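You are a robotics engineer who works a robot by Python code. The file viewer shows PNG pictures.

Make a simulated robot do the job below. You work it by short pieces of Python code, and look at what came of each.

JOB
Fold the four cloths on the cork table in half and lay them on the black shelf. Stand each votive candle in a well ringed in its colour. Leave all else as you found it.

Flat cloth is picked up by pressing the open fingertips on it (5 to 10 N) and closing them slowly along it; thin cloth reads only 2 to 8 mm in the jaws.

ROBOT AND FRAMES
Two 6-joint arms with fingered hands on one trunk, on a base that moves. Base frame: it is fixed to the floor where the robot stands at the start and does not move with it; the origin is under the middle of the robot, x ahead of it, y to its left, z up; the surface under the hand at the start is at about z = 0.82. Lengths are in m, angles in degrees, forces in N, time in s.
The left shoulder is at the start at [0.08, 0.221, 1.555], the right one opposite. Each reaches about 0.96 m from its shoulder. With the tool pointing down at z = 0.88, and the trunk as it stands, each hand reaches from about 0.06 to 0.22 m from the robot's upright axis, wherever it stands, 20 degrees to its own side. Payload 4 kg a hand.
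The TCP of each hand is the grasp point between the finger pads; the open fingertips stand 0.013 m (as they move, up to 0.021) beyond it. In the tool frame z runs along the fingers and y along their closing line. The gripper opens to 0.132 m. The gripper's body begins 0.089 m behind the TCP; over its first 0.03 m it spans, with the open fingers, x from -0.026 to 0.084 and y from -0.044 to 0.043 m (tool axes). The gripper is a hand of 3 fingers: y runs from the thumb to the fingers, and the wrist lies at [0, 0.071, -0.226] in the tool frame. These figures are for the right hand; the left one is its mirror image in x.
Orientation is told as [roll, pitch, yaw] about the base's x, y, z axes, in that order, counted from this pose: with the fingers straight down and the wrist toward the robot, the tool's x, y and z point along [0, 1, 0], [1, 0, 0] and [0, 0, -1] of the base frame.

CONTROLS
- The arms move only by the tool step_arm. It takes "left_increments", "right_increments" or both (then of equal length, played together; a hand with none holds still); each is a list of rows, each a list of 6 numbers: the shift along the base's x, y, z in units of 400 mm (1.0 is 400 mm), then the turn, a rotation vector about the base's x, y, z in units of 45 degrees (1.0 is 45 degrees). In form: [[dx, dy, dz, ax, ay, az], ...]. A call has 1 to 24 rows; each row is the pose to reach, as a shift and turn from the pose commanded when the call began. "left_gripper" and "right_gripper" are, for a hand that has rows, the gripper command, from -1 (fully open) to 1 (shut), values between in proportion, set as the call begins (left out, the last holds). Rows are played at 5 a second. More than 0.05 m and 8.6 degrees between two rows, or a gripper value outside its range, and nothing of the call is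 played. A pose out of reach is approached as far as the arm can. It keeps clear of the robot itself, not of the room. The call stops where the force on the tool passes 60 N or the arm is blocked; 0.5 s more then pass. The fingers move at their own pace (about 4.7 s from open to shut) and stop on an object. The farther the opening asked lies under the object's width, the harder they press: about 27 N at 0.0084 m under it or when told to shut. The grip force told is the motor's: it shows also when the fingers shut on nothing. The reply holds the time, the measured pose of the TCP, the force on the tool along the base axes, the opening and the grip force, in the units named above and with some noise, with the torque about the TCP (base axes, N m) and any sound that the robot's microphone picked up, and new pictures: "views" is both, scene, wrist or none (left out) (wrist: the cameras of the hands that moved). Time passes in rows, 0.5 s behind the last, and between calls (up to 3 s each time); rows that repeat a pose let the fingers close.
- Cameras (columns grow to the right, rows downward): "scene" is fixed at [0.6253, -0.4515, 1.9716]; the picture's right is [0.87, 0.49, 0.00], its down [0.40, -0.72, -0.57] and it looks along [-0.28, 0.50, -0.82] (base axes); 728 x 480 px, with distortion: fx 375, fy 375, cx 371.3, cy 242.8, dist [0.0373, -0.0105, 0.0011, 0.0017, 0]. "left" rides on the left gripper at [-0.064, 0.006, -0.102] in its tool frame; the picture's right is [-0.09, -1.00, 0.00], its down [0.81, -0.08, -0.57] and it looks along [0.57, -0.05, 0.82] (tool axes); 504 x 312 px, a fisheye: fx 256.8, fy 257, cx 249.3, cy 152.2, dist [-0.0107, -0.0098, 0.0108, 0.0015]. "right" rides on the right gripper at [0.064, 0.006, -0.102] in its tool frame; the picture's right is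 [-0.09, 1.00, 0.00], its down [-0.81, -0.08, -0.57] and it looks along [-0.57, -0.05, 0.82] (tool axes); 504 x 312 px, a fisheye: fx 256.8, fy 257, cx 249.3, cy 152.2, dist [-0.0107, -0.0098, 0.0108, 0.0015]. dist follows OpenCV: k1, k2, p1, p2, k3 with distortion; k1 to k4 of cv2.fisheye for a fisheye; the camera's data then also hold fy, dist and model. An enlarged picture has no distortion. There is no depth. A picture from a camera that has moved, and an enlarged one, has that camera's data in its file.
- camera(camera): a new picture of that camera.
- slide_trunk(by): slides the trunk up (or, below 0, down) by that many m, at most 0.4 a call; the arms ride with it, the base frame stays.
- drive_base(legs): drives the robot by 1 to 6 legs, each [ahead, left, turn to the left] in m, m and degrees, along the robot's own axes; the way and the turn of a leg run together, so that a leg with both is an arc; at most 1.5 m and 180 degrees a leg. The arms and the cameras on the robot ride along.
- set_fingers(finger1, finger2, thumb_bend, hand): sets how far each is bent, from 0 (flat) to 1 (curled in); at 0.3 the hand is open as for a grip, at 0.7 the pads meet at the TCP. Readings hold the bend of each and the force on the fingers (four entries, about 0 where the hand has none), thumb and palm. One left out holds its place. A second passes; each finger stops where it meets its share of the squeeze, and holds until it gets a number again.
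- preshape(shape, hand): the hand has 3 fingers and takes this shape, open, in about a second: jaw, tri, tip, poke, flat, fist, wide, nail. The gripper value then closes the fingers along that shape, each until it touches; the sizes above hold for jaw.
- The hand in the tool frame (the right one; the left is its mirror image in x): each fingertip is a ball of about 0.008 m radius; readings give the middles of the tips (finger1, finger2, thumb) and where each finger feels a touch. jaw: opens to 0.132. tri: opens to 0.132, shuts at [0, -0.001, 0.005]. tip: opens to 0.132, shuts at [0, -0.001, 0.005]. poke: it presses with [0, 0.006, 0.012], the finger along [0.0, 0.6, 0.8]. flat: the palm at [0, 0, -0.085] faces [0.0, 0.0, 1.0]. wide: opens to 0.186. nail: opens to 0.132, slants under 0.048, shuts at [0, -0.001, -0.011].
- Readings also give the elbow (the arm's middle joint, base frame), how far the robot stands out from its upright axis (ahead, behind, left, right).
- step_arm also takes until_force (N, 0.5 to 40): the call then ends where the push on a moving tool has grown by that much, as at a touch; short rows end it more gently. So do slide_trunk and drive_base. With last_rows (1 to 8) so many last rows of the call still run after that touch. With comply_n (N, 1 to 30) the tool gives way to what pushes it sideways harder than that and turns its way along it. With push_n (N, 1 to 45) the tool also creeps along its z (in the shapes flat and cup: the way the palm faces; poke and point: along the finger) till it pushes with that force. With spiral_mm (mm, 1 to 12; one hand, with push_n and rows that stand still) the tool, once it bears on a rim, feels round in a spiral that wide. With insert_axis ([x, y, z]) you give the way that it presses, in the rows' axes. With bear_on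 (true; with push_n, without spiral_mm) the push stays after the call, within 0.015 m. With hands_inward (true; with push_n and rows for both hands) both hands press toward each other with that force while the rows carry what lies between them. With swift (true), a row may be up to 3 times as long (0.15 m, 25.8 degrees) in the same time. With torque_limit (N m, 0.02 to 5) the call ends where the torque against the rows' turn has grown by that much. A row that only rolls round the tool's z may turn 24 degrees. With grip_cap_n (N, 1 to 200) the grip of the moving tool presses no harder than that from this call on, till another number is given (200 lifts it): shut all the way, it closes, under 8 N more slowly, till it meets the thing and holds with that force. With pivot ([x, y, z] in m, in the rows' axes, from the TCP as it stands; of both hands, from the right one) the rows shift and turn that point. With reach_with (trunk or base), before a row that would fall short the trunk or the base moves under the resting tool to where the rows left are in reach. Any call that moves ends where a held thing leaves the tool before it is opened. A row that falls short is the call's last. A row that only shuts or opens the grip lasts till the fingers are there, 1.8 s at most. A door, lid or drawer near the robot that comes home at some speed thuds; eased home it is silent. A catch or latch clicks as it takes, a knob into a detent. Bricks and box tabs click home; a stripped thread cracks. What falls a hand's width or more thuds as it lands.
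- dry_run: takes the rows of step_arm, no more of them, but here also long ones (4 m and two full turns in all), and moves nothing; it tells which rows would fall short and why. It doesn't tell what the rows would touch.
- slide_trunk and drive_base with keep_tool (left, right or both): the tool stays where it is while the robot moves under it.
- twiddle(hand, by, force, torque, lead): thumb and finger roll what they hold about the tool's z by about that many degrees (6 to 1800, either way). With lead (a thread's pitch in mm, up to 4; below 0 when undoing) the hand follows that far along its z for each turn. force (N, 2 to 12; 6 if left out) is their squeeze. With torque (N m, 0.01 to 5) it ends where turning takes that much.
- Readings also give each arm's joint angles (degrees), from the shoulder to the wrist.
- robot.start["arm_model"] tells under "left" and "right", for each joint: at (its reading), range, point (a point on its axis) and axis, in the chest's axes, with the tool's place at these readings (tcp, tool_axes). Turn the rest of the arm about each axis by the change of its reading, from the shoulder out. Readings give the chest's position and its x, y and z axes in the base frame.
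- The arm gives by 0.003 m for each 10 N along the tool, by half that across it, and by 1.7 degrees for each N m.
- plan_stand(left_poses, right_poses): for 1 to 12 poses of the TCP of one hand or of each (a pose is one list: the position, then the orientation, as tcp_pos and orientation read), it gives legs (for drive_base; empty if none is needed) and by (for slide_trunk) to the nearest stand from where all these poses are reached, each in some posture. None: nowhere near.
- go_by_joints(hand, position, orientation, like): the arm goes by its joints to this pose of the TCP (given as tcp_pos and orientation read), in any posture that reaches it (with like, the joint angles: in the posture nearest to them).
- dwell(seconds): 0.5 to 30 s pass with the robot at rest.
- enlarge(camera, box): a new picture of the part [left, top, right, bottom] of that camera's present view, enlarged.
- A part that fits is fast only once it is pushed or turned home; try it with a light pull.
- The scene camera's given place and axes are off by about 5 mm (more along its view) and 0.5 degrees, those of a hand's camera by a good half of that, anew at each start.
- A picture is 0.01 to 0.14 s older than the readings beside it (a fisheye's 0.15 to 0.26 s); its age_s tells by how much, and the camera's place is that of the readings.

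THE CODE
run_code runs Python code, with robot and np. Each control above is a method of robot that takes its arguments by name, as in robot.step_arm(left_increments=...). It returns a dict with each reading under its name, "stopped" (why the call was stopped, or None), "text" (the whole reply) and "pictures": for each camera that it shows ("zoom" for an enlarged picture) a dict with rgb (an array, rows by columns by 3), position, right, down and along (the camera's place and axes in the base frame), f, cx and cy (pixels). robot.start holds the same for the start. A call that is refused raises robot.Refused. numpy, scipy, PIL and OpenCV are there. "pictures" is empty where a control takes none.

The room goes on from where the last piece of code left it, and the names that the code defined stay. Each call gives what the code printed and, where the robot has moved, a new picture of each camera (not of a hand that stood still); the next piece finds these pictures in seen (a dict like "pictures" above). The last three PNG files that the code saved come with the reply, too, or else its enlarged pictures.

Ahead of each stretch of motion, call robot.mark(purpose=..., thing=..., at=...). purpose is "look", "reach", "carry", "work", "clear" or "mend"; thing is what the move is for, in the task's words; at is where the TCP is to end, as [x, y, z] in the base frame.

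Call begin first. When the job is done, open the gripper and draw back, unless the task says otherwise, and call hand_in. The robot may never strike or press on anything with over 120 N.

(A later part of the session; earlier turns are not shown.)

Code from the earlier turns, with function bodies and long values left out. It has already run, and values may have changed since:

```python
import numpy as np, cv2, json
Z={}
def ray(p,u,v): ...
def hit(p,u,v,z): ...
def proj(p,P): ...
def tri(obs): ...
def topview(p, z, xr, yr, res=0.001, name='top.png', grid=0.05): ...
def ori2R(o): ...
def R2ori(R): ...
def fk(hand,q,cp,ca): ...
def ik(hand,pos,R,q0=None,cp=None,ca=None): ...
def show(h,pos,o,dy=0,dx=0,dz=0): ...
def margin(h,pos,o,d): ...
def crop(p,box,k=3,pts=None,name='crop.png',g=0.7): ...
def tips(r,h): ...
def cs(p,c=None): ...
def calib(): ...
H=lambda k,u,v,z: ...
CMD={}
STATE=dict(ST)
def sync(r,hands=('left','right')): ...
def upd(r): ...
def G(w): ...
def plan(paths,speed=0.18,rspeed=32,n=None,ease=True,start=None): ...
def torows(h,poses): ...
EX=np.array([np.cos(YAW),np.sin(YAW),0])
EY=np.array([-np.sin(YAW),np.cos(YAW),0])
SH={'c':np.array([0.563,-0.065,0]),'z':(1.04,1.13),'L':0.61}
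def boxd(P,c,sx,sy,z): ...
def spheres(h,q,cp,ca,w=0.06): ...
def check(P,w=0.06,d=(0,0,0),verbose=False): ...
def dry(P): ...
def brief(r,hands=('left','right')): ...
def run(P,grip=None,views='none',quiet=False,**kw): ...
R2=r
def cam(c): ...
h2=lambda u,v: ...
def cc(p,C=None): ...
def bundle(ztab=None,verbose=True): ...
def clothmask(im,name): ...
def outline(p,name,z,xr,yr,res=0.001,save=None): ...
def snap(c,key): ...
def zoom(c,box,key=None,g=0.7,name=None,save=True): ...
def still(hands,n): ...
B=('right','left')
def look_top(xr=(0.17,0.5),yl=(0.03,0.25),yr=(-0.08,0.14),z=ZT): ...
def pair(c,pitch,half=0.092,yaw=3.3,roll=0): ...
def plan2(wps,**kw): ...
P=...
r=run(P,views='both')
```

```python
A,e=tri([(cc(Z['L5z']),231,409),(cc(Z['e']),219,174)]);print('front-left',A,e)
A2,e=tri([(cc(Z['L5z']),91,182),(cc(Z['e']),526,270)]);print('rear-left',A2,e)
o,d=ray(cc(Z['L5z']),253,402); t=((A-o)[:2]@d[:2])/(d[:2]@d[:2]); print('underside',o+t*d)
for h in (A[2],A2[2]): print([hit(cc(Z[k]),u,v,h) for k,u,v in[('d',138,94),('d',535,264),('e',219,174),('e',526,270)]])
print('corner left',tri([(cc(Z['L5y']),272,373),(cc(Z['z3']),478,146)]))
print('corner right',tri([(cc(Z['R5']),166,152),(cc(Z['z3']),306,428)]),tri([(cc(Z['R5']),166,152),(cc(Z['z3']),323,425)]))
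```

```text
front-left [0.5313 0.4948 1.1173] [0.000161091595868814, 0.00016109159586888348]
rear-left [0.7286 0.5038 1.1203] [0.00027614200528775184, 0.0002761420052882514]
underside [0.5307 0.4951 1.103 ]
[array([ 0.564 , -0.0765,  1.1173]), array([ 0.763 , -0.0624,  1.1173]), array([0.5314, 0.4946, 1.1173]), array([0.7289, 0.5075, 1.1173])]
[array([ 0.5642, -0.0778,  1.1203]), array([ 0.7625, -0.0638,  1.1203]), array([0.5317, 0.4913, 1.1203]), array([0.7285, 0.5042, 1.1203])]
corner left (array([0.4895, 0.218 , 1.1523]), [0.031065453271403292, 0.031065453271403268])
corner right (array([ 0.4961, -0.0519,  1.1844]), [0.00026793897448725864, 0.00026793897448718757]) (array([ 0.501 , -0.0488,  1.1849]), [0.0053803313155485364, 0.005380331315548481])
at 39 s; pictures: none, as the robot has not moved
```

```python
ZS=1.118; SH['c']=np.array([0.564,-0.077,0]); SH['z']=(1.102,1.119); SH['L']=0.573
def toolpt(p,r,h,u,v,x):
    R=ori2R(r[h+'_orientation']);t=np.array(r[h+'_tcp_pos']);o,d=ray(cc(p),u,v);o=R.T@(o-t);d=R.T@d; return o+d*(x-o[0])/d[0]
print('shut',[toolpt(Z['R5'],STATE,'right',u,v,x).round(3) for u,v,x in[(243,143,0),(208,160,0),(128,192,0.011),(263,115,0.012),(307,110,0.021),(370,150,0.023)]])
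print('0.06',[toolpt(Z['R2'],R2,'right',*h2(u,v),x).round(3) for u,v,x in[(330,283,0),(283,333,0),(162,405,0.011),(645,217,0.012),(727,220,0.021),(830,310,0.023)]])
def shelfpt(a,b,dz): return SH['c']+a*EX+b*EY+[0,0,ZS+dz]
def spheres(h,q,cp,ca,w=0.06):
    t,R,p,a=fk(h,q,cp,ca); s=1 if h=='right' else -1
    S=[(p[5]+a[5]*0.03,0.055,'wrist'),(p[5]-a[5]*0.03,0.055,'wrist'),(p[6],0.045,'j7'),(t+R@[0,0.005,-0.125],0.048,'palm'),(t+R@[s*0.064,0.006,-0.11],0.024,'cam'),(t+R@[-s*0.05,0.0,-0.13],0.024,'cam2')]
    for k in np.linspace(0,1,5): S.append((p[4]+(p[5]-p[4])*k,0.05,'fore'))
    S.append((p[3],0.075,'elbow'))
    ky=0.05+w*0.1
    for sg in(1,-1):
        tip=np.array([w/2+0.008,0.005]);kn=np.array([ky,-0.033-w*0.1])
        for (y,z),r_ in((tip,0.008),(tip*.6+kn*.4,0.009),(tip*.3+kn*.7,0.01),(kn,0.012),((ky/2+0.015,-0.065),0.012)):
            for x in((0.012,-0.012) if sg>0 else (0,)): S.append((t+R@[x,sg*y,z],r_,'fing' if sg>0 else 'thumb'))
    return S
b=0.152
P=plan2([pair(shelfpt(0.03,b,0.152),-62),pair(shelfpt(0.15,b,0.135),-54)],speed=0.13)
check(P,0.0)
st={h:P[h][-1] for h in B}
P2=plan2([pair(shelfpt(0.128,b,0.097),-50),pair(shelfpt(0.085,b,0.055),-45),pair(shelfpt(0.042,b,0.029),-41)],speed=0.07,start=st)
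check(P2,0.0); dry({h:(P[h]+P2[h])[-24:] for h in B})
```

```text
shut [array([ 0.   ,  0.001, -0.001]), array([ 0.   , -0.014, -0.012]), array([ 0.011, -0.037, -0.042]), array([0.012, 0.011, 0.002]), array([ 0.021,  0.027, -0.014]), array([ 0.023,  0.04 , -0.045])]
0.06 [array([ 0.   , -0.04 ,  0.006]), array([ 0.   , -0.046, -0.014]), array([ 0.011, -0.056, -0.049]), array([0.012, 0.038, 0.004]), array([ 0.021,  0.049, -0.017]), array([ 0.023,  0.053, -0.05 ])]
right 12 rows; err 0.0000 0.0 wristmargin 4.4 {'shelf': (0.101, 11.0, 'thumb'), 'box': (0.554, 7.0, 'elbow'), 'wall': (0.037, 11.0, 'fing')} q end [  -8.   30.    0.   93.   -2. -109.    4.]
left 12 rows; err 0.0000 0.0 wristmargin 4.5 {'shelf': (0.101, 11.0, 'thumb'), 'box': (0.292, 3.0, 'elbow'), 'wall': (0.037, 11.0, 'fing')} q end [ -20.   33.    0.   87.   -5. -106.   21.]
right 14 rows; err 0.0011 0.6 wristmargin 0.0 {'shelf': (0.008, 13.0, 'thumb'), 'box': (0.516, 13.0, 'cam'), 'wall': (0.039, 0.0, 'fing')} q end [  -8.   16.    0.  101.   -1. -115.    5.]
left 14 rows; err 0.0000 0.0 wristmargin 2.5 {'shelf': (0.01, 13.0, 'thumb'), 'box': (0.295, 12.0, 'elbow'), 'wall': (0.039, 0.0, 'fing')} q end [ -23.   20.    0.   94.    0. -112.   26.]
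right hand would fall short: row 24 (row 24: joint 5 at its end (1 is at the shoulder); short by 0.005 m and 1.0 degrees; no clear posture reaches the last pose from here; it does with the base -0.071 m ahead and 0.071 to the left; it does with the tool turned by [9.0, -10.0, 7.0] degrees about the base axes; with reach_with the robot looks for a place from which the rows are in reach)
left fingertips at the last pose, as now bent (base frame): [[0.602, 0.158, 1.15], [0.594, 0.182, 1.147], [0.591, 0.169, 1.145]]
right fingertips at the last pose, as now bent (base frame): [[0.611, -0.003, 1.15], [0.612, -0.027, 1.148], [0.602, -0.015, 1.146]]
at 39 s; pictures: scene
```

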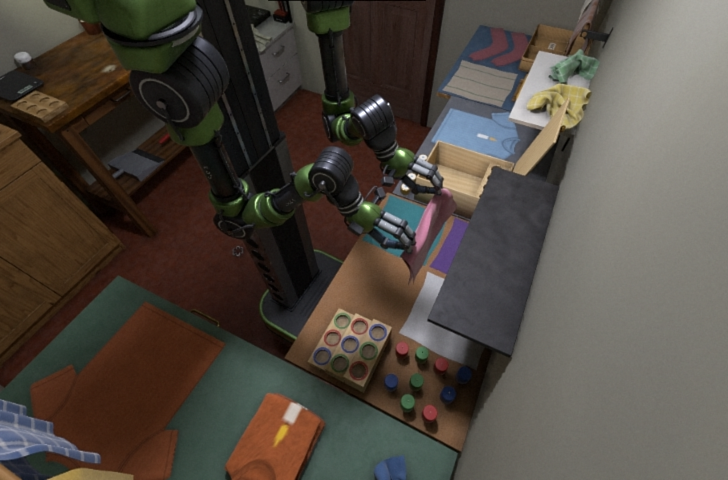

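```python
robot.mark(purpose='carry',thing='pink cloth',at=shelfpt(0.042,b,0.024).round(3).tolist())
P=plan2([pair(shelfpt(0.03,b,0.15),-62),pair(shelfpt(0.145,b,0.122),-54)],speed=0.13)
st={h:P[h][-1] for h in B}
P2=plan2([pair(shelfpt(0.126,b,0.09),-51),pair(shelfpt(0.085,b,0.052),-47),pair(shelfpt(0.042,b,0.024),-44.5)],speed=0.07,start=st)
check(P2,0.0)
r=run(P)
p=zoom('scene',[400,190,560,370],'z1')
r=run(P2,views='both')
zoom('scene',[400,190,560,370],'z3')
```

```text
right 13 rows; err 0.0000 0.0 wristmargin 3.8 {'shelf': (0.002, 12.0, 'thumb'), 'box': (0.512, 12.0, 'cam'), 'wall': (0.044, 0.0, 'fing')} q end [  -8.   14.    0.  102.   -1. -111.    5.]
left 13 rows; err 0.0000 0.0 wristmargin 6.6 {'shelf': (0.002, 12.0, 'thumb'), 'box': (0.291, 12.0, 'elbow'), 'wall': (0.044, 0.0, 'fing')} q end [ -23.   18.    0.   95.   -2. -108.   26.]
t 42.3 stopped None
  right [0.7056, -0.009, 1.2395] [0.4, -54.3, 2.9] F [-3.0, -0.9, -0.3] w 0.0058 gf 26.9 ff [0.0, 0.0, 0.0, 0.1, 0.0, 0.0] | cmd [ 0.7053 -0.0088  1.24  ]
  left [0.694, 0.1752, 1.2384] [0.1, -54.0, 3.6] F [-1.0, 0.9, -1.7] w 0.0065 gf 27.1 ff [0.1, 0.0, 0.0, 0.0, 0.1, 0.1] | cmd [0.6947 0.1749 1.24  ]
t 45.6 stopped None
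  right [0.6031, -0.0149, 1.1408] [-0.1, -44.8, 3.3] F [-1.7, -1.1, 0.4] w 0.0058 gf 27.0 ff [0.0, 0.0, 0.0, 0.1, 0.1, 0.0] | cmd [ 0.6025 -0.0147  1.142 ]
  left [0.5917, 0.1695, 1.1406] [0.0, -44.4, 3.6] F [-0.2, 0.7, -0.1] w 0.0065 gf 27.2 ff [0.1, 0.0, 0.0, 0.0, 0.0, 0.1] | cmd [0.5919 0.169  1.142 ]
at 46 s; pictures: scene, right, left, z1.png, z3.png
```

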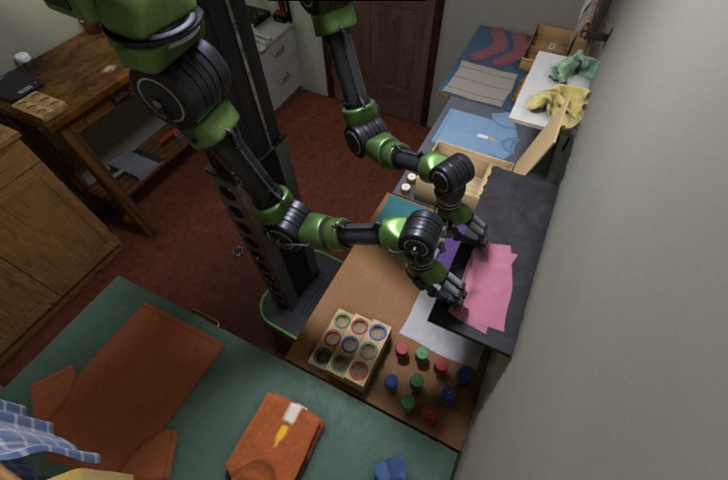

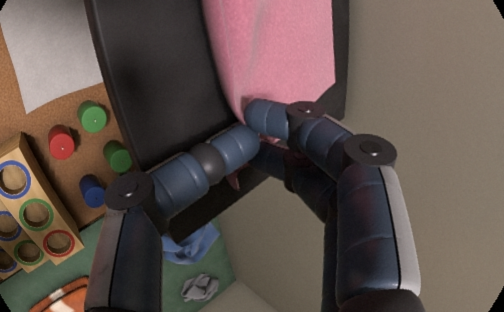

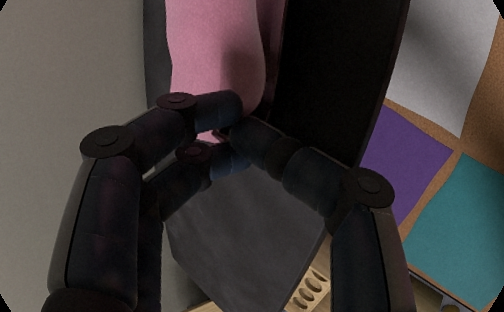

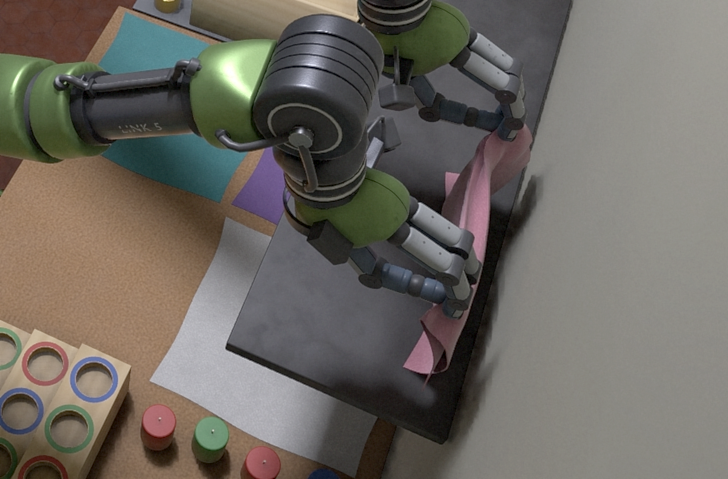

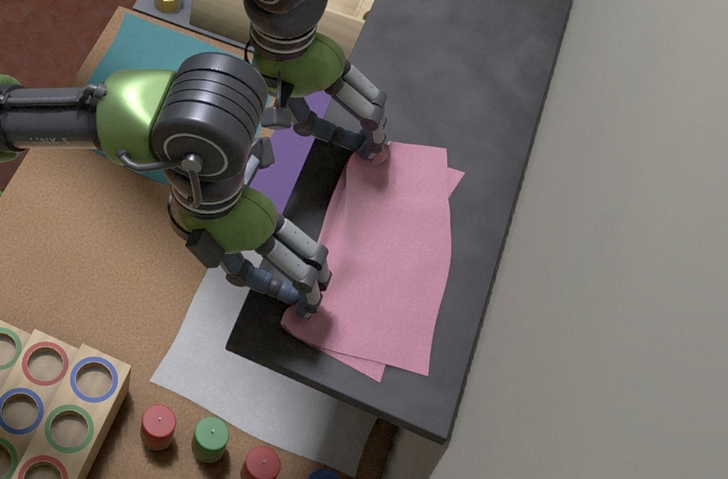

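```python
def shelf_view(name='top.png'):
    p=zoom('scene',[425,160,565,365],'sv',save=False)
    return topview(cc(p),ZS+0.003,(0.5,0.8),(-0.1,0.53),0.0006,name,0.05)
p=zoom('scene',[435,230,535,345],'z1',g=0.8)
topview(cc(p),ZS+0.003,(0.53,0.8),(-0.1,0.25),0.0004,'top.png',0.02);
```

```text
at 46 s; pictures: z1.png, top.png
```

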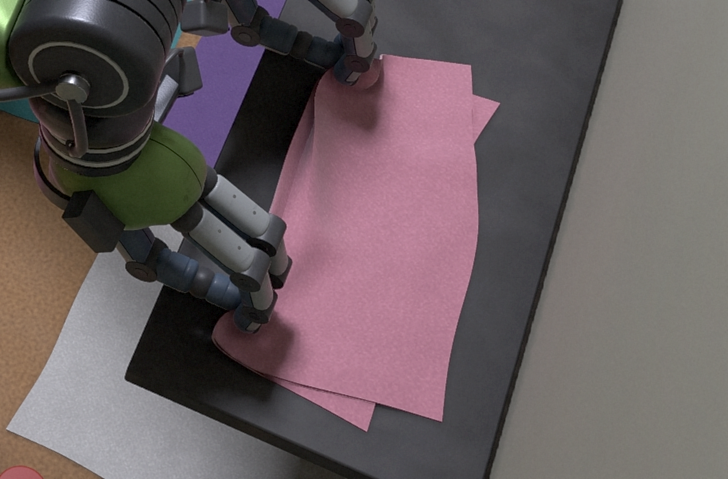

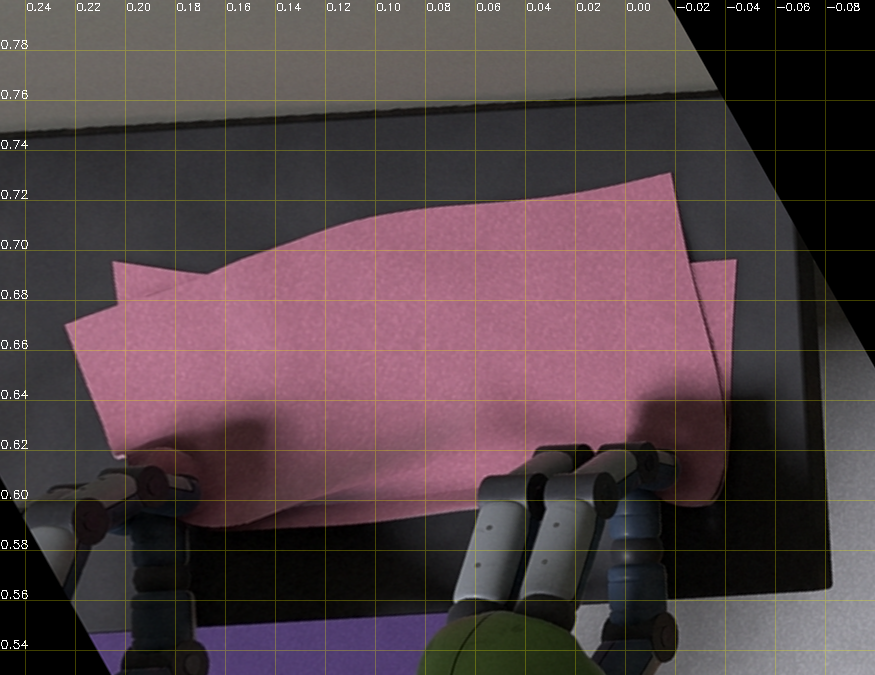

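```python
zoom('left',[150,0,350,190],'z1',g=0.5);zoom('scene',[465,228,525,275],'z3',g=0.8);zoom('right',[170,20,350,210],'z2',g=0.7)
```

```text
at 46 s; pictures: z1.png, z3.png, z2.png
```

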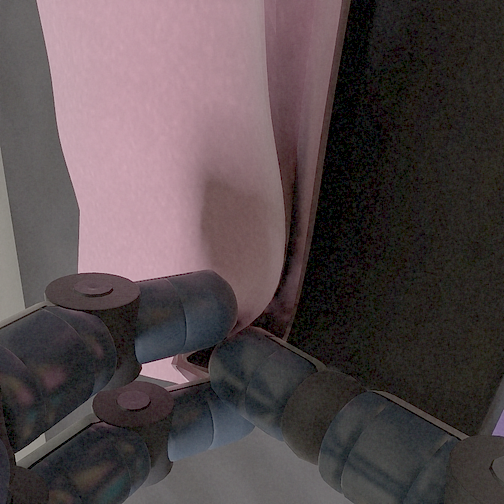

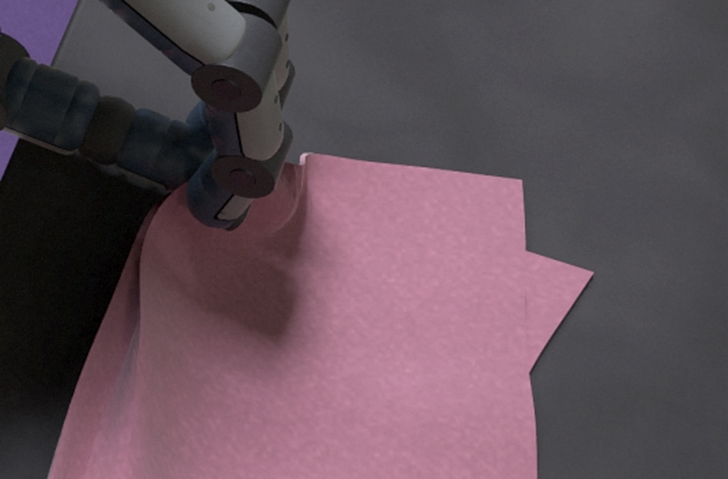

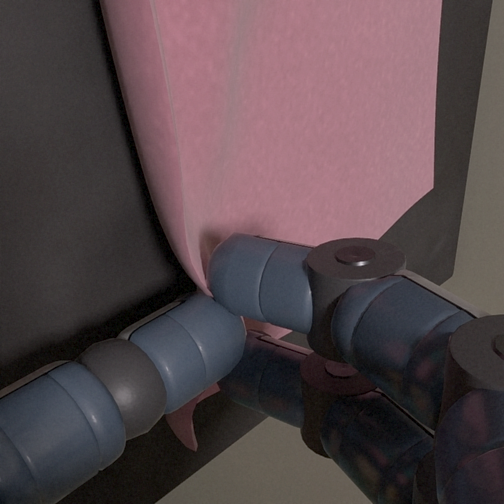

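```python
robot.mark(purpose='clear',thing='pink cloth',at=shelfpt(0.01,b,0.05).round(3).tolist())
P=plan2([pair(shelfpt(0.042,b,0.029),-45),pair(shelfpt(0.032,b,0.034),-45),pair(shelfpt(0.008,b,0.05),-47)],n=9,ease=False,speed=0.02)
r=run(P,grip=G(0.026),views='both')
p=zoom('scene',[435,230,535,345],'z1',g=0.8)
topview(cc(p),ZS+0.003,(0.53,0.8),(-0.1,0.25),0.0004,'top.png',0.02);
zoom('left',[100,0,330,190],'z2',g=0.5);
```

```text
t 47.9 stopped None
  right [0.5692, -0.0175, 1.1672] [0.3, -46.9, 3.0] F [-1.9, -1.7, 0.0] w 0.0243 gf 0.1 ff [0.0, 0.1, 0.1, 0.1, 0.1, 0.0] | cmd [ 0.5685 -0.0166  1.168 ]
  left [0.5572, 0.1674, 1.1661] [0.1, -46.7, 3.6] F [-1.1, 0.8, -1.2] w 0.0245 gf 0.0 ff [0.0, 0.0, 0.0, 0.0, 0.1, 0.0] | cmd [0.5579 0.1671 1.168 ]
at 48 s; pictures: scene, right, left, z1.png, top.png, z2.png
```

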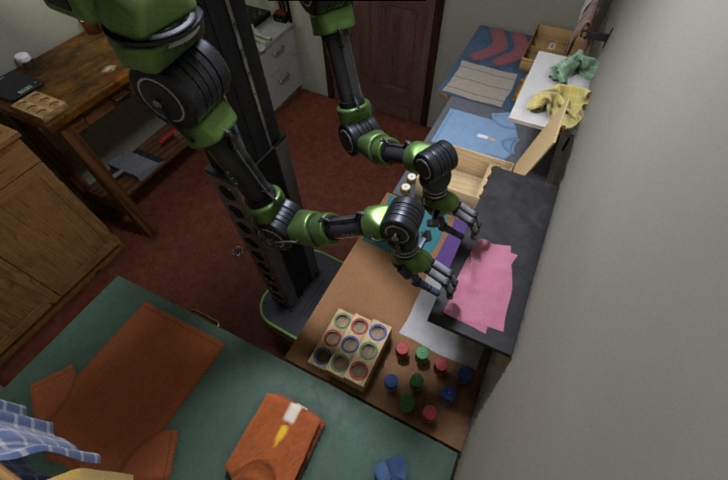

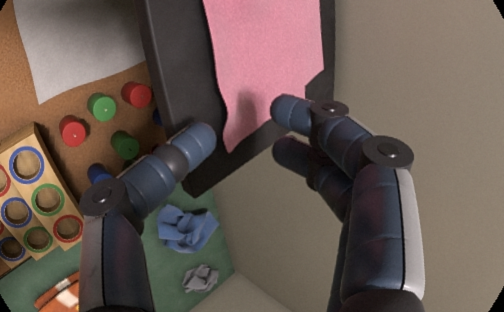

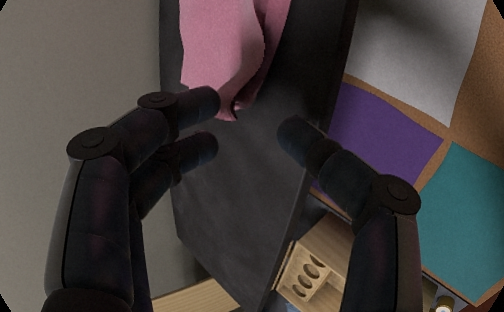

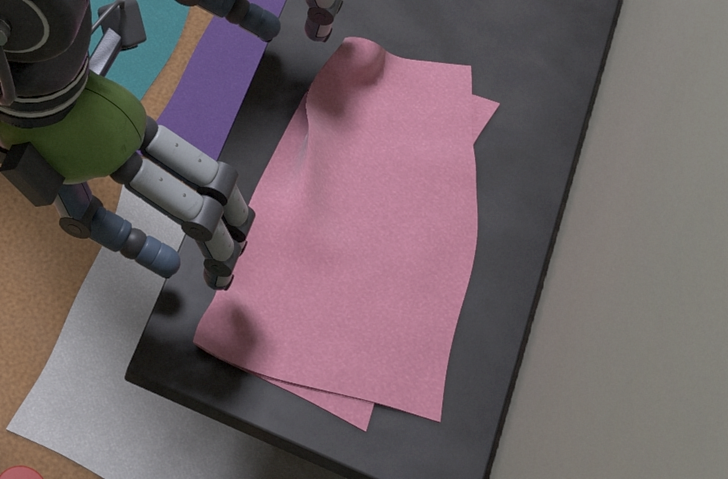

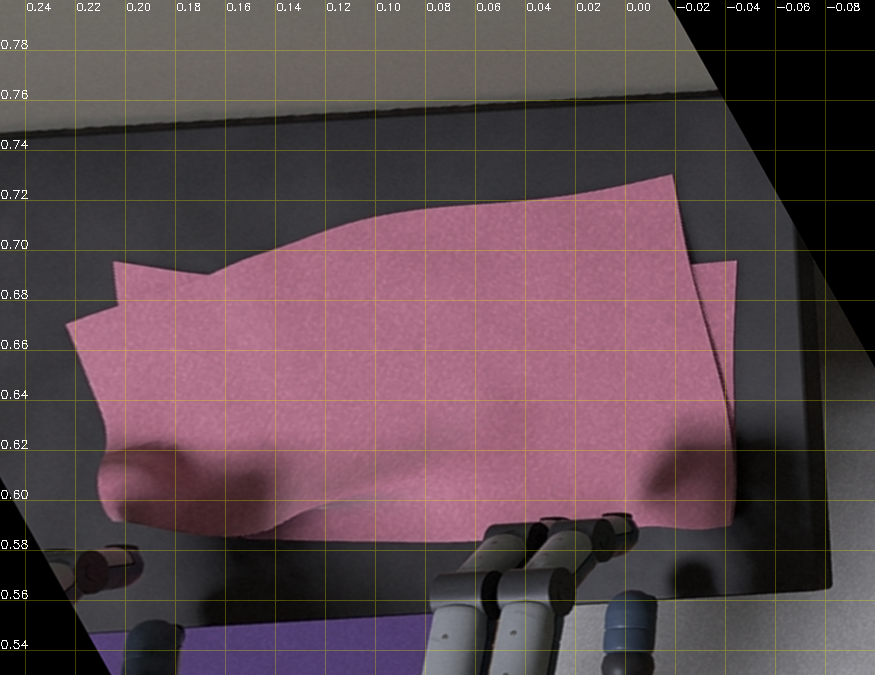

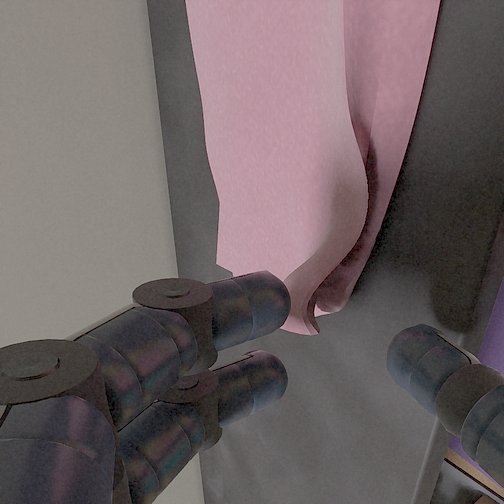

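```python
def tcp_for_tip(tip_pos,o,tip_tool): return np.array(tip_pos)-ori2R(o)@np.array(tip_tool)
o=[0,-43,-20]; th=[0,-0.029,0.004]
t0=np.array([0.656,0.207,ZS+0.008+0.003]); t1=t0+[0.034,-0.011,0]
robot.mark(purpose='mend',thing='pink cloth',at=tcp_for_tip(t1,o,th).round(3).tolist())
P=plan({'left':[(tcp_for_tip(t0+[-0.05,0.0,0.035],[0,-47,-10],th),[0,-47,-10]),(tcp_for_tip(t0+[-0.005,0,0.022],o,th),o),(tcp_for_tip(t0+[0,0,0.005],o,th),o)]},speed=0.1)
check(P,0.04); check({'left':[(tcp_for_tip(t1,o,th),ori2R(o))]},0.04); dry(P)
```

```text
left 10 rows; err 0.0000 0.0 wristmargin 2.1 {'shelf': (0.007, 9.0, 'thumb'), 'box': (0.282, 3.0, 'elbow'), 'wall': (0.044, 9.0, 'fing')} q end [ -12.   29.    0.   81.    1. -106.   -8.]
left 1 rows; err 0.0000 0.0 wristmargin 13.4 {'shelf': (0.002, 0.0, 'thumb'), 'box': (0.323, 0.0, 'elbow'), 'wall': (0.01, 0.0, 'fing')} q end [ -12.   35.    0.   70.    1. -102.   -8.]
every row is in reach
left fingertips at the last pose, as now bent (base frame): [[0.687, 0.183, 1.165], [0.695, 0.206, 1.166], [0.661, 0.205, 1.136]]
at 48 s; pictures: scene
```

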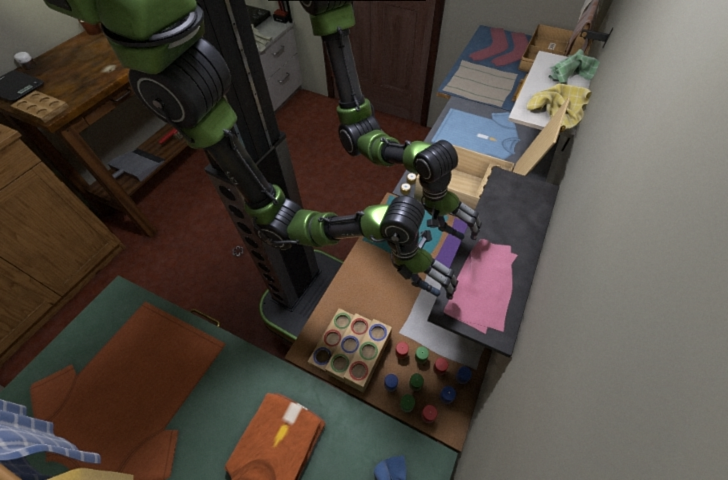

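```python
r=run(P,grip=G(0.04))
p0,R_=CMD['left']
r=run({'left':[(p0-[0,0,0.002*(i+1)],R_) for i in range(6)]},until_force=3.5); print(tips(r,'left'))
p=zoom('scene',[455,215,545,295],'z1',g=0.8)
```

```text
t 50.4 stopped None
  left [0.6731, 0.2015, 1.1549] [0.0, -42.7, -20.0] F [-0.8, 0.3, -1.5] w 0.0381 gf 0.0 ff [0.0, 0.1, 0.1, 0.0, 0.0, 0.0] | cmd [0.6734 0.2007 1.1567]
t 51.8 stopped stopped in row 4 (left hand): the force on the tool changed by as much as was asked; the commanded pose now lies on the row's line, as far along as the tool got
  left [0.6728, 0.2008, 1.152] [0.0, -42.7, -20.0] F [-0.1, 0.4, -0.1] w 0.0389 gf 0.1 ff [0.1, 0.1, 0.0, 0.0, 0.1, 0.0] | cmd [0.6728 0.2008 1.152 ]
[[0.6917 0.181  1.1666]
 [0.6993 0.2042 1.168 ]
 [0.6562 0.2073 1.1296]]
at 52 s; pictures: scene, left, z1.png
```

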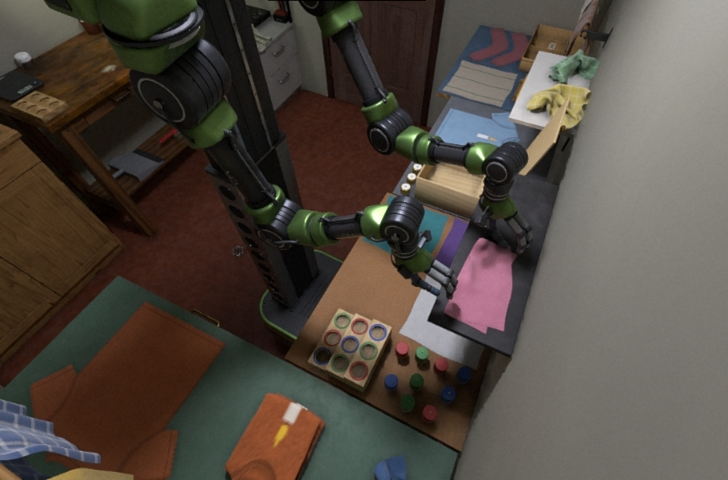

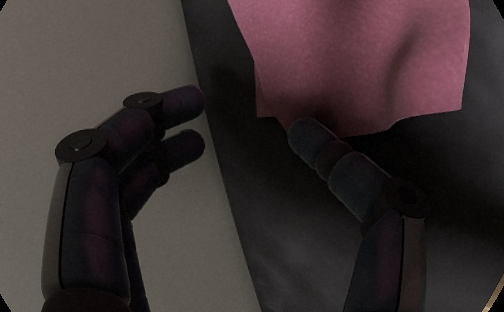

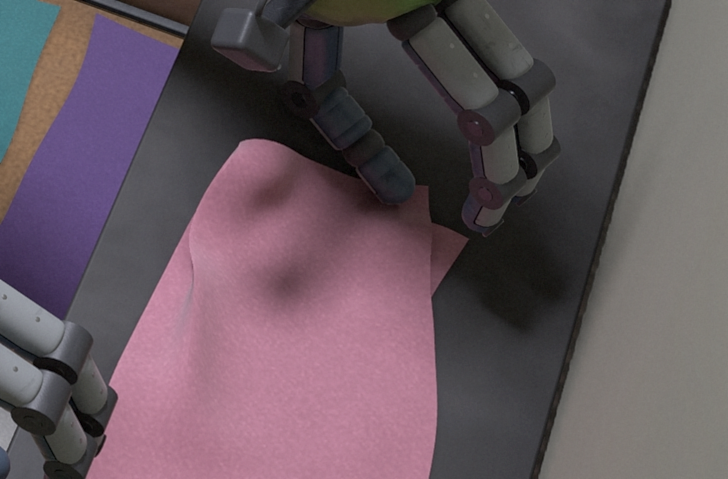

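```python
p0,R_=CMD['left']; d=np.array([0.034,-0.011,0])
r=run({'left':[(p0-[0,0,0.0012],R_)]+[(p0-[0,0,0.0012]+d*(i+1)/10,R_) for i in range(5)]}); print(tips(r,'left'))
p=zoom('scene',[455,215,545,295],'z1',g=0.8)
```

```text
t 53.4 stopped None
  left [0.6896, 0.1954, 1.1519] [0.0, -42.6, -20.0] F [-2.1, 0.8, 2.5] w 0.0394 gf 0.1 ff [0.0, 0.0, 0.0, 0.0, 0.0, 0.0] | cmd [0.6898 0.1953 1.1508]
[[0.7085 0.1756 1.1664]
 [0.7161 0.1987 1.1679]
 [0.6719 0.2016 1.1289]]
at 53 s; pictures: scene, left, z1.png
```

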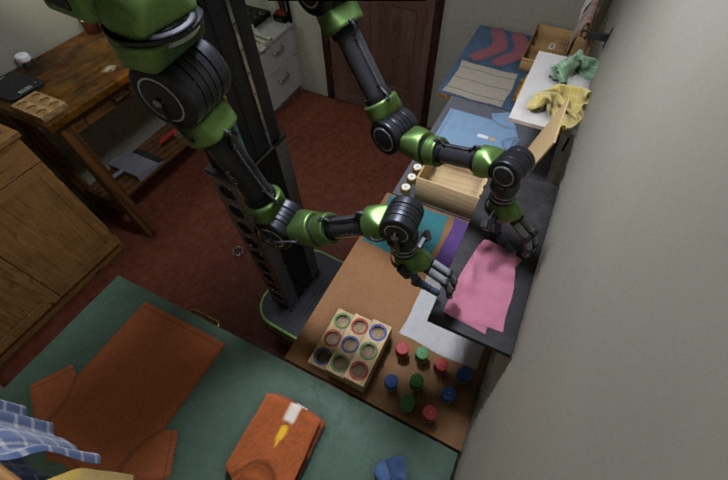

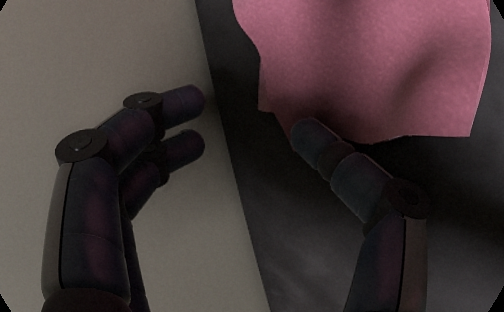

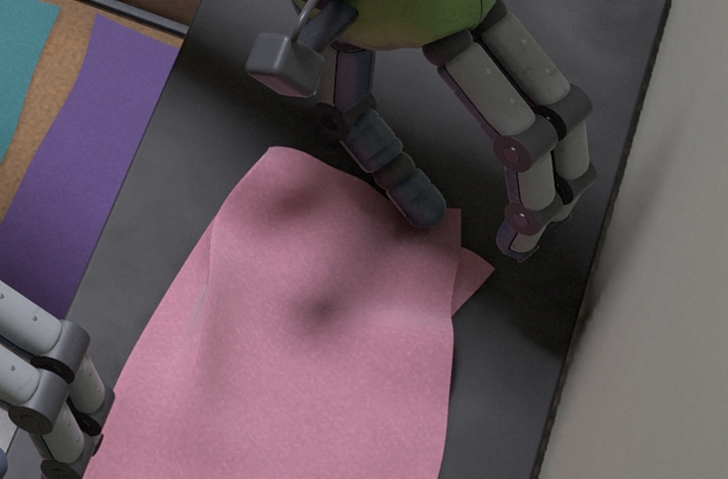

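```python
p0,R_=CMD['left']
for yw in(-40,30,45,60):
    for pt in(-20,-25,-30,-35):
        q,e,ea=ik('right',np.array([0.715,-0.01,1.135]),ori2R([0,pt,yw]),STATE['right_joint angles'],STATE['chest position'],STATE['chest axes'])
        print(yw,pt,q.round(0),round(e,4),round(ea,1))
p=zoom('scene',[435,230,535,345],'z1',g=0.8)
topview(cc(p),ZS+0.003,(0.53,0.8),(-0.1,0.25),0.0004,'top.png',0.02);
```

```text
-40 -20 [  -8.   56.    0.   35.   14. -104.   50.] 0.0 0.0
-40 -25 [  -9.   51.    0.   43.   11. -104.   51.] 0.0 0.0
-40 -30 [ -11.   48.    0.   49.    7. -103.   52.] 0.0 0.0
-40 -35 [ -12.   45.    0.   54.    3. -101.   53.] 0.0 0.0
30 -20 [  -6.   51.    0.   45.   -9. -113.  -26.] 0.0 0.0
30 -25 [  -5.   46.    0.   53.   -7. -112.  -27.] 0.0 0.0
30 -30 [  -4.   42.    0.   60.   -5. -110.  -27.] 0.0 0.0
30 -35 [  -3.   38.    0.   66.   -3. -108.  -27.] 0.0 0.0
45 -20 [  -5.   51.    0.   44.  -14. -110.  -43.] 0.0 0.0
45 -25 [  -4.   47.    0.   51.  -10. -109.  -43.] 0.0 0.0
45 -30 [  -3.   43.    0.   57.   -7. -107.  -44.] 0.0 0.0
45 -35 [  -1.   40.    0.   62.   -4. -105.  -44.] 0.0 0.0
60 -20 [  -4.   52.    0.   42.  -17. -105.  -58.] 0.0 0.0
60 -25 [  -3.   49.    0.   48.  -13. -104.  -59.] 0.0 0.0
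60 -30 [  -1.   46.    0.   52.   -9. -103.  -60.] 0.0 0.0
60 -35 [   0.   44.    0.   55.   -4. -101.  -61.] 0.0 0.0
at 53 s; pictures: z1.png, top.png
```

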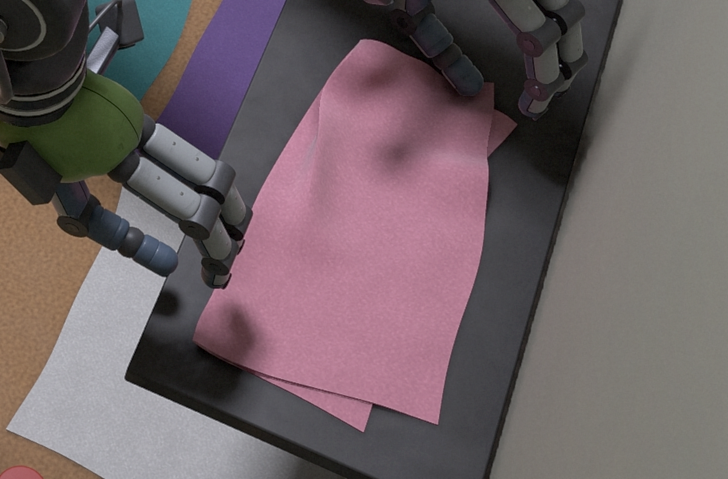

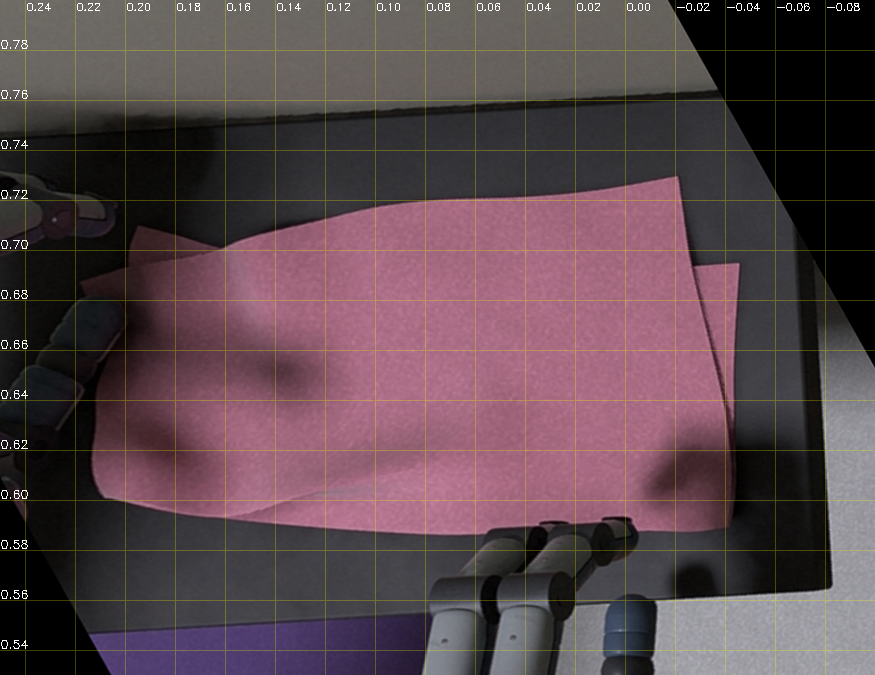

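```python
o=[0,-26,30]
t0=np.array([0.7135,0.004,ZS+0.0135+0.002])
robot.mark(purpose='mend',thing='pink cloth',at=(t0+[-0.006,-0.026,0]).round(3).tolist())
pl,Rl=CMD['left']
P=plan({'left':[(pl+[-0.004,0.002,0.025],Rl),(pl+[-0.05,0.01,0.04],[0,-47,-12]),(shelfpt(0.0,0.26,0.06),[0,-48,3.3])],
        'right':[(shelfpt(0.06,0.07,0.055),[0,-42,14]),(t0+[-0.012,0,0.025],[0,-30,28]),(t0+[0,0,0.005],o)]},speed=0.1,rspeed=22)
check(P,0.02);dry(P)
r=run(P,grip={'left':G(0.034),'right':G(0.004)})
p0,R_=CMD['right']
r=run({'right':[(p0-[0,0,0.002*(i+1)],R_) for i in range(6)]},until_force=3.5); print(tips(r,'right'))
p=zoom('scene',[435,230,535,345],'z1',g=0.8)
```

```text
left 14 rows; err 0.0000 0.0 wristmargin 1.9 {'shelf': (0.012, 0.0, 'thumb'), 'box': (0.282, 9.0, 'elbow'), 'wall': (0.032, 0.0, 'fing')} q end [ -25.   12.    0.  109.   -4. -113.   26.]
right 14 rows; err 0.0061 2.5 wristmargin 0.0 {'shelf': (-0.001, 13.0, 'thumb'), 'box': (0.525, 0.0, 'cam'), 'wall': (0.004, 12.0, 'fing')} q end [  -6.   45.    0.   55.   -6. -113.  -26.]
right hand would fall short: row 2, 3, 4, 5, 6, 7, 8, 9 (row 2: joint 5 at its end (1 is at the shoulder); short by 0.007 m and 2.0 degrees; another posture of the arm reaches the last pose; with reach_with the robot looks for a place from which the rows are in reach)
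left fingertips at the last pose, as now bent (base frame): [[0.573, 0.172, 1.195], [0.571, 0.196, 1.196], [0.533, 0.182, 1.154]]
right fingertips at the last pose, as now bent (base frame): [[0.725, 0.024, 1.143], [0.738, 0.003, 1.142], [0.698, -0.006, 1.124]]
t 54.4 stopped None
  left [0.6891, 0.196, 1.1623] [0.0, -42.7, -20.0] F [-1.0, 0.5, -1.9] w 0.0338 gf 0.0 ff [0.0, 0.1, 0.0, 0.0, 0.0, 0.0] | cmd [0.549  0.1826 1.178 ]
  right [0.5825, -0.0138, 1.168] [0.3, -46.5, 5.8] F [-2.4, -1.3, -0.1] w 0.0037 gf 0.0 ff [0.0, 0.0, 0.0, 0.1, 0.0, 0.0] | cmd [0.7135 0.004  1.1385]
t 56.3 stopped None
  right [0.5823, -0.014, 1.1555] [0.3, -46.5, 5.8] F [-1.9, -1.1, 0.6] w 0.0037 gf 0.2 ff [0.0, 0.0, 0.1, 0.0, 0.1, 0.0] | cmd [0.7135 0.004  1.1265]
[[ 0.5907 -0.0011  1.16  ]
 [ 0.594  -0.0246  1.1598]
 [ 0.578  -0.0141  1.1451]]
at 56 s; pictures: scene, right, left, z1.png
```

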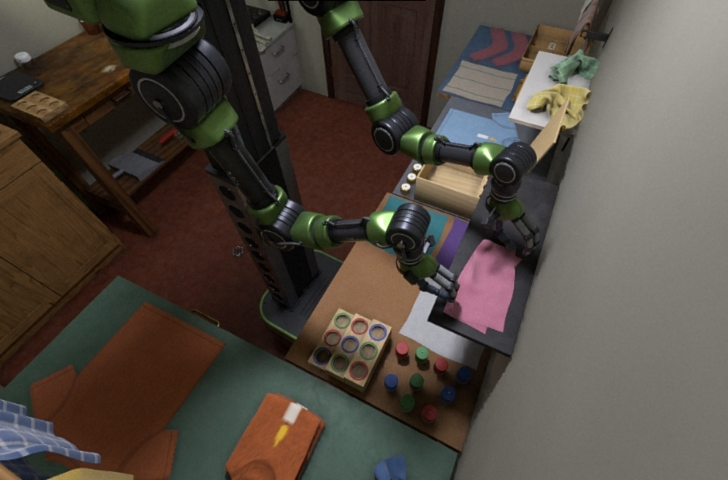

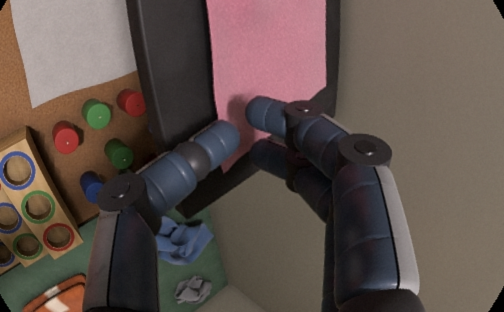

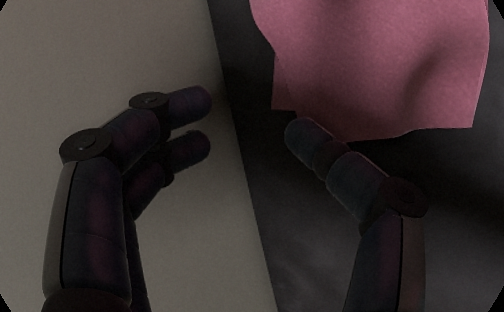

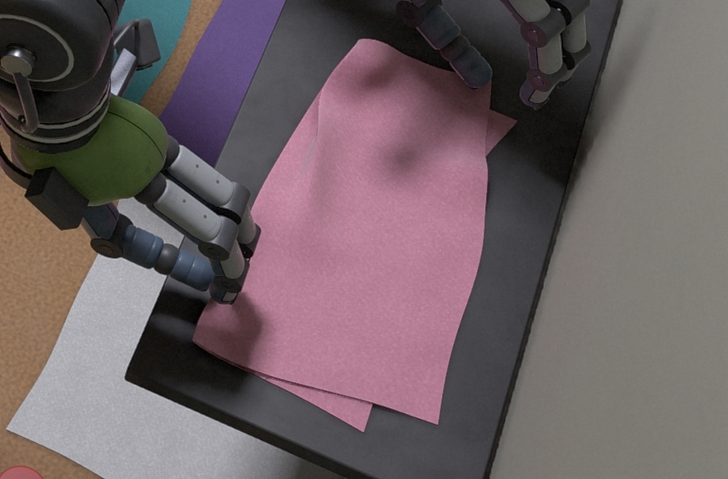

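```python
sync(STATE)
class Short(Exception): pass
def run(P,grip=None,views='none',quiet=False,test=True,**kw):
    n=len(next(iter(P.values())))
    k=int(np.ceil(n/24)); m=int(np.ceil(n/k))
    for i in range(0,n,m):
        a={h+'_increments':torows(h,p[i:i+m]) for h,p in P.items()}
        if test and 'push_n' not in kw:
            t=robot.dry_run(**a)['text']
            if 'every row is in reach' not in t: raise Short(t)
        if grip is not None and i==0:
            for h in P:
                g=grip.get(h) if isinstance(grip,dict) else grip
                if g is not None: a[h+'_gripper']=g
        if views!='none' and i+m>=n: a['views']=views
        r=robot.step_arm(**a,**kw); upd(r)
        for h,p in P.items(): CMD[h]=p[i:i+m][-1]
        if r['stopped']:
            sync(r,P.keys()); break
        bad=[h for h in P if np.linalg.norm(CMD[h][0]-r[h+'_tcp_pos'])>0.012]
        if bad:
            sync(r,P.keys()); raise Short('off target: '+r['text'])
    if not quiet: brief(r,P.keys())
    return r
print(STATE['right_fingertips'])
o=[0,-28,32]
t0=np.array([0.7135,0.005,ZS+0.0165+0.002])
pl,Rl=CMD['left']
P=plan({'left':[(pl+[-0.015,0.003,0.018],[0,-45,-18]),(pl+[-0.06,0.01,0.028],[0,-48,-10]),(shelfpt(0.0,0.26,0.06),[0,-49,3.3])],
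        'right':[(shelfpt(0.06,0.07,0.046),[0,-45,16]),(t0+[-0.015,0,0.02],[0,-33,30]),(t0+[0,0,0.005],o)]},speed=0.1,rspeed=22)
check(P,0.004);dry(P)
```

```text
[[0.012, 0.0099, 0.004], [-0.0118, 0.0104, 0.0047], [0.0003, -0.0105, 0.0041]]
left 13 rows; err 0.0000 0.0 wristmargin 3.0 {'shelf': (0.024, 0.0, 'thumb'), 'box': (0.281, 8.0, 'elbow'), 'wall': (0.035, 0.0, 'fing')} q end [ -25.   11.    0.  110.   -4. -112.   26.]
right 13 rows; err 0.0000 0.0 wristmargin 0.5 {'shelf': (0.005, 12.0, 'thumb'), 'box': (0.521, 0.0, 'cam'), 'wall': (0.007, 11.0, 'fing')} q end [  -6.   43.    0.   59.   -6. -112.  -28.]
every row is in reach
left fingertips at the last pose, as now bent (base frame): [[0.57, 0.172, 1.194], [0.568, 0.196, 1.194], [0.535, 0.182, 1.156]]
right fingertips at the last pose, as now bent (base frame): [[0.716, 0.022, 1.142], [0.729, 0.001, 1.142], [0.707, 0.002, 1.133]]
at 56 s; pictures: scene
```

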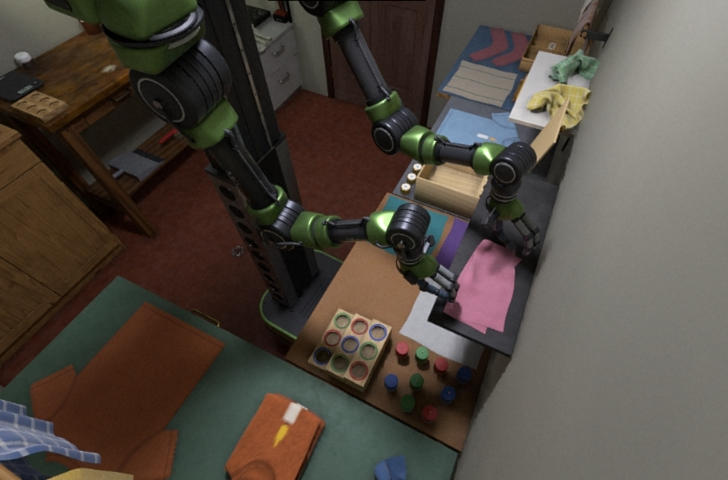

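```python
t0=np.array([0.7175,-0.003,ZS+0.0165+0.002])
P=plan({'left':[(pl+[-0.015,0.003,0.018],[0,-45,-18]),(pl+[-0.06,0.01,0.028],[0,-48,-10]),(shelfpt(0.0,0.26,0.06),[0,-49,3.3])],
        'right':[(shelfpt(0.06,0.07,0.046),[0,-45,16]),(t0+[-0.015,0,0.02],[0,-33,30]),(t0+[0,0,0.005],o)]},speed=0.1,rspeed=22)
r=run(P)
p0,R_=CMD['right']
r=run({'right':[(p0-[0,0,0.002*(i+1)],R_) for i in range(6)]},until_force=3.5); print(tips(r,'right'))
p=zoom('scene',[435,230,535,345],'z1',g=0.8)
```

```text
t 60.0 stopped None
  left [0.5491, 0.1824, 1.1792] [0.2, -49.1, 3.4] F [-0.5, 0.6, -0.9] w 0.0343 gf 0.0 ff [0.0, 0.1, 0.0, 0.0, 0.0, 0.0] | cmd [0.549  0.1826 1.178 ]
  right [0.7172, -0.0029, 1.1421] [0.2, -28.1, 32.1] F [-0.7, -0.4, 0.2] w 0.0037 gf 0.1 ff [0.0, 0.0, 0.0, 0.0, 0.0, 0.0] | cmd [ 0.7175 -0.003   1.1415]
t 61.5 stopped stopped in row 5 (right hand): the force on the tool changed by as much as was asked; the commanded pose now lies on the row's line, as far along as the tool got
  right [0.7172, -0.0026, 1.139] [0.2, -28.1, 32.2] F [-0.5, -0.7, 2.0] w 0.0041 gf 0.0 ff [0.0, 0.0, 0.0, 0.0, 0.1, 0.0] | cmd [ 0.7172 -0.0026  1.139 ]
[[ 0.7198  0.0132  1.1402]
 [ 0.7331 -0.0065  1.1397]
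 [ 0.7107 -0.0059  1.1303]]
at 61 s; pictures: scene, right, left, z1.png
```

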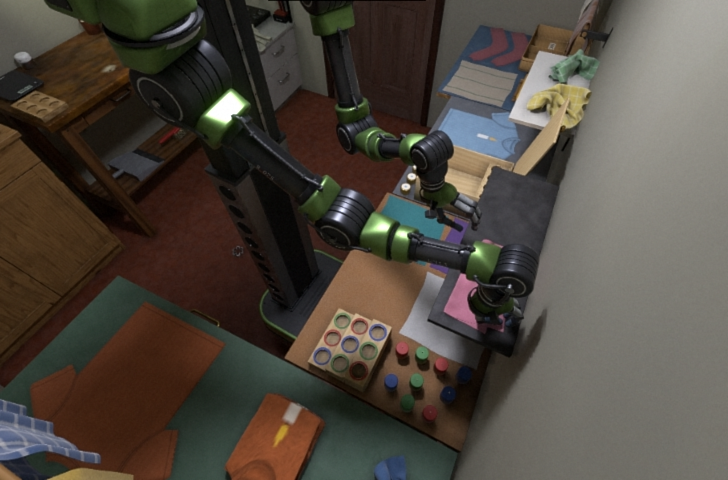

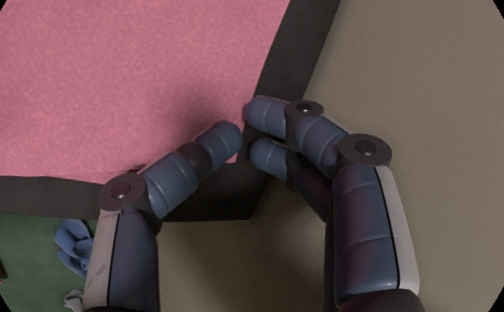

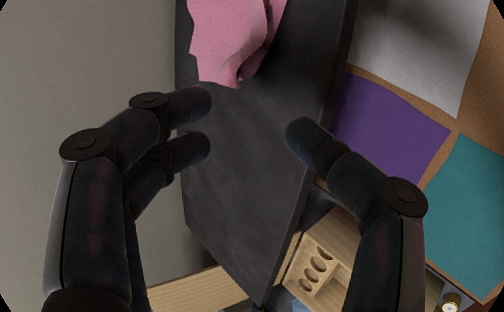

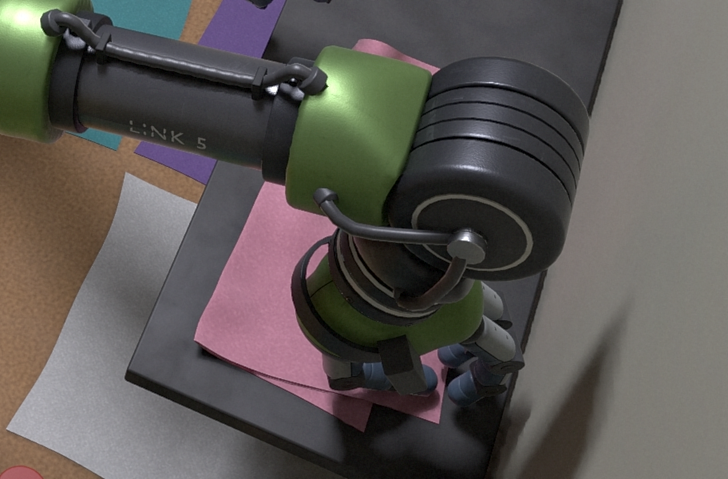

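```python
p0,R_=CMD['right']; d=np.array([-0.002,-0.023,0])
r=run({'right':[(p0-[0,0,0.0008],R_)]+[(p0-[0,0,0.0008]+d*(i+1)/7,R_) for i in range(7)]}); print(tips(r,'right'))
p=zoom('scene',[435,230,535,345],'z1',g=0.8)
topview(cc(p),ZS+0.003,(0.53,0.8),(-0.1,0.25),0.0004,'top.png',0.02);
```

```text
t 63.5 stopped None
  right [0.7154, -0.0249, 1.1393] [0.2, -28.2, 32.1] F [-0.4, 1.0, 5.8] w 0.0037 gf 0.1 ff [0.1, 0.0, 0.0, 0.1, 0.0, 0.1] | cmd [ 0.7152 -0.0256  1.1382]
[[ 0.718  -0.0091  1.1405]
 [ 0.7313 -0.0288  1.14  ]
 [ 0.709  -0.0282  1.1306]]
at 64 s; pictures: scene, right, z1.png, top.png
```

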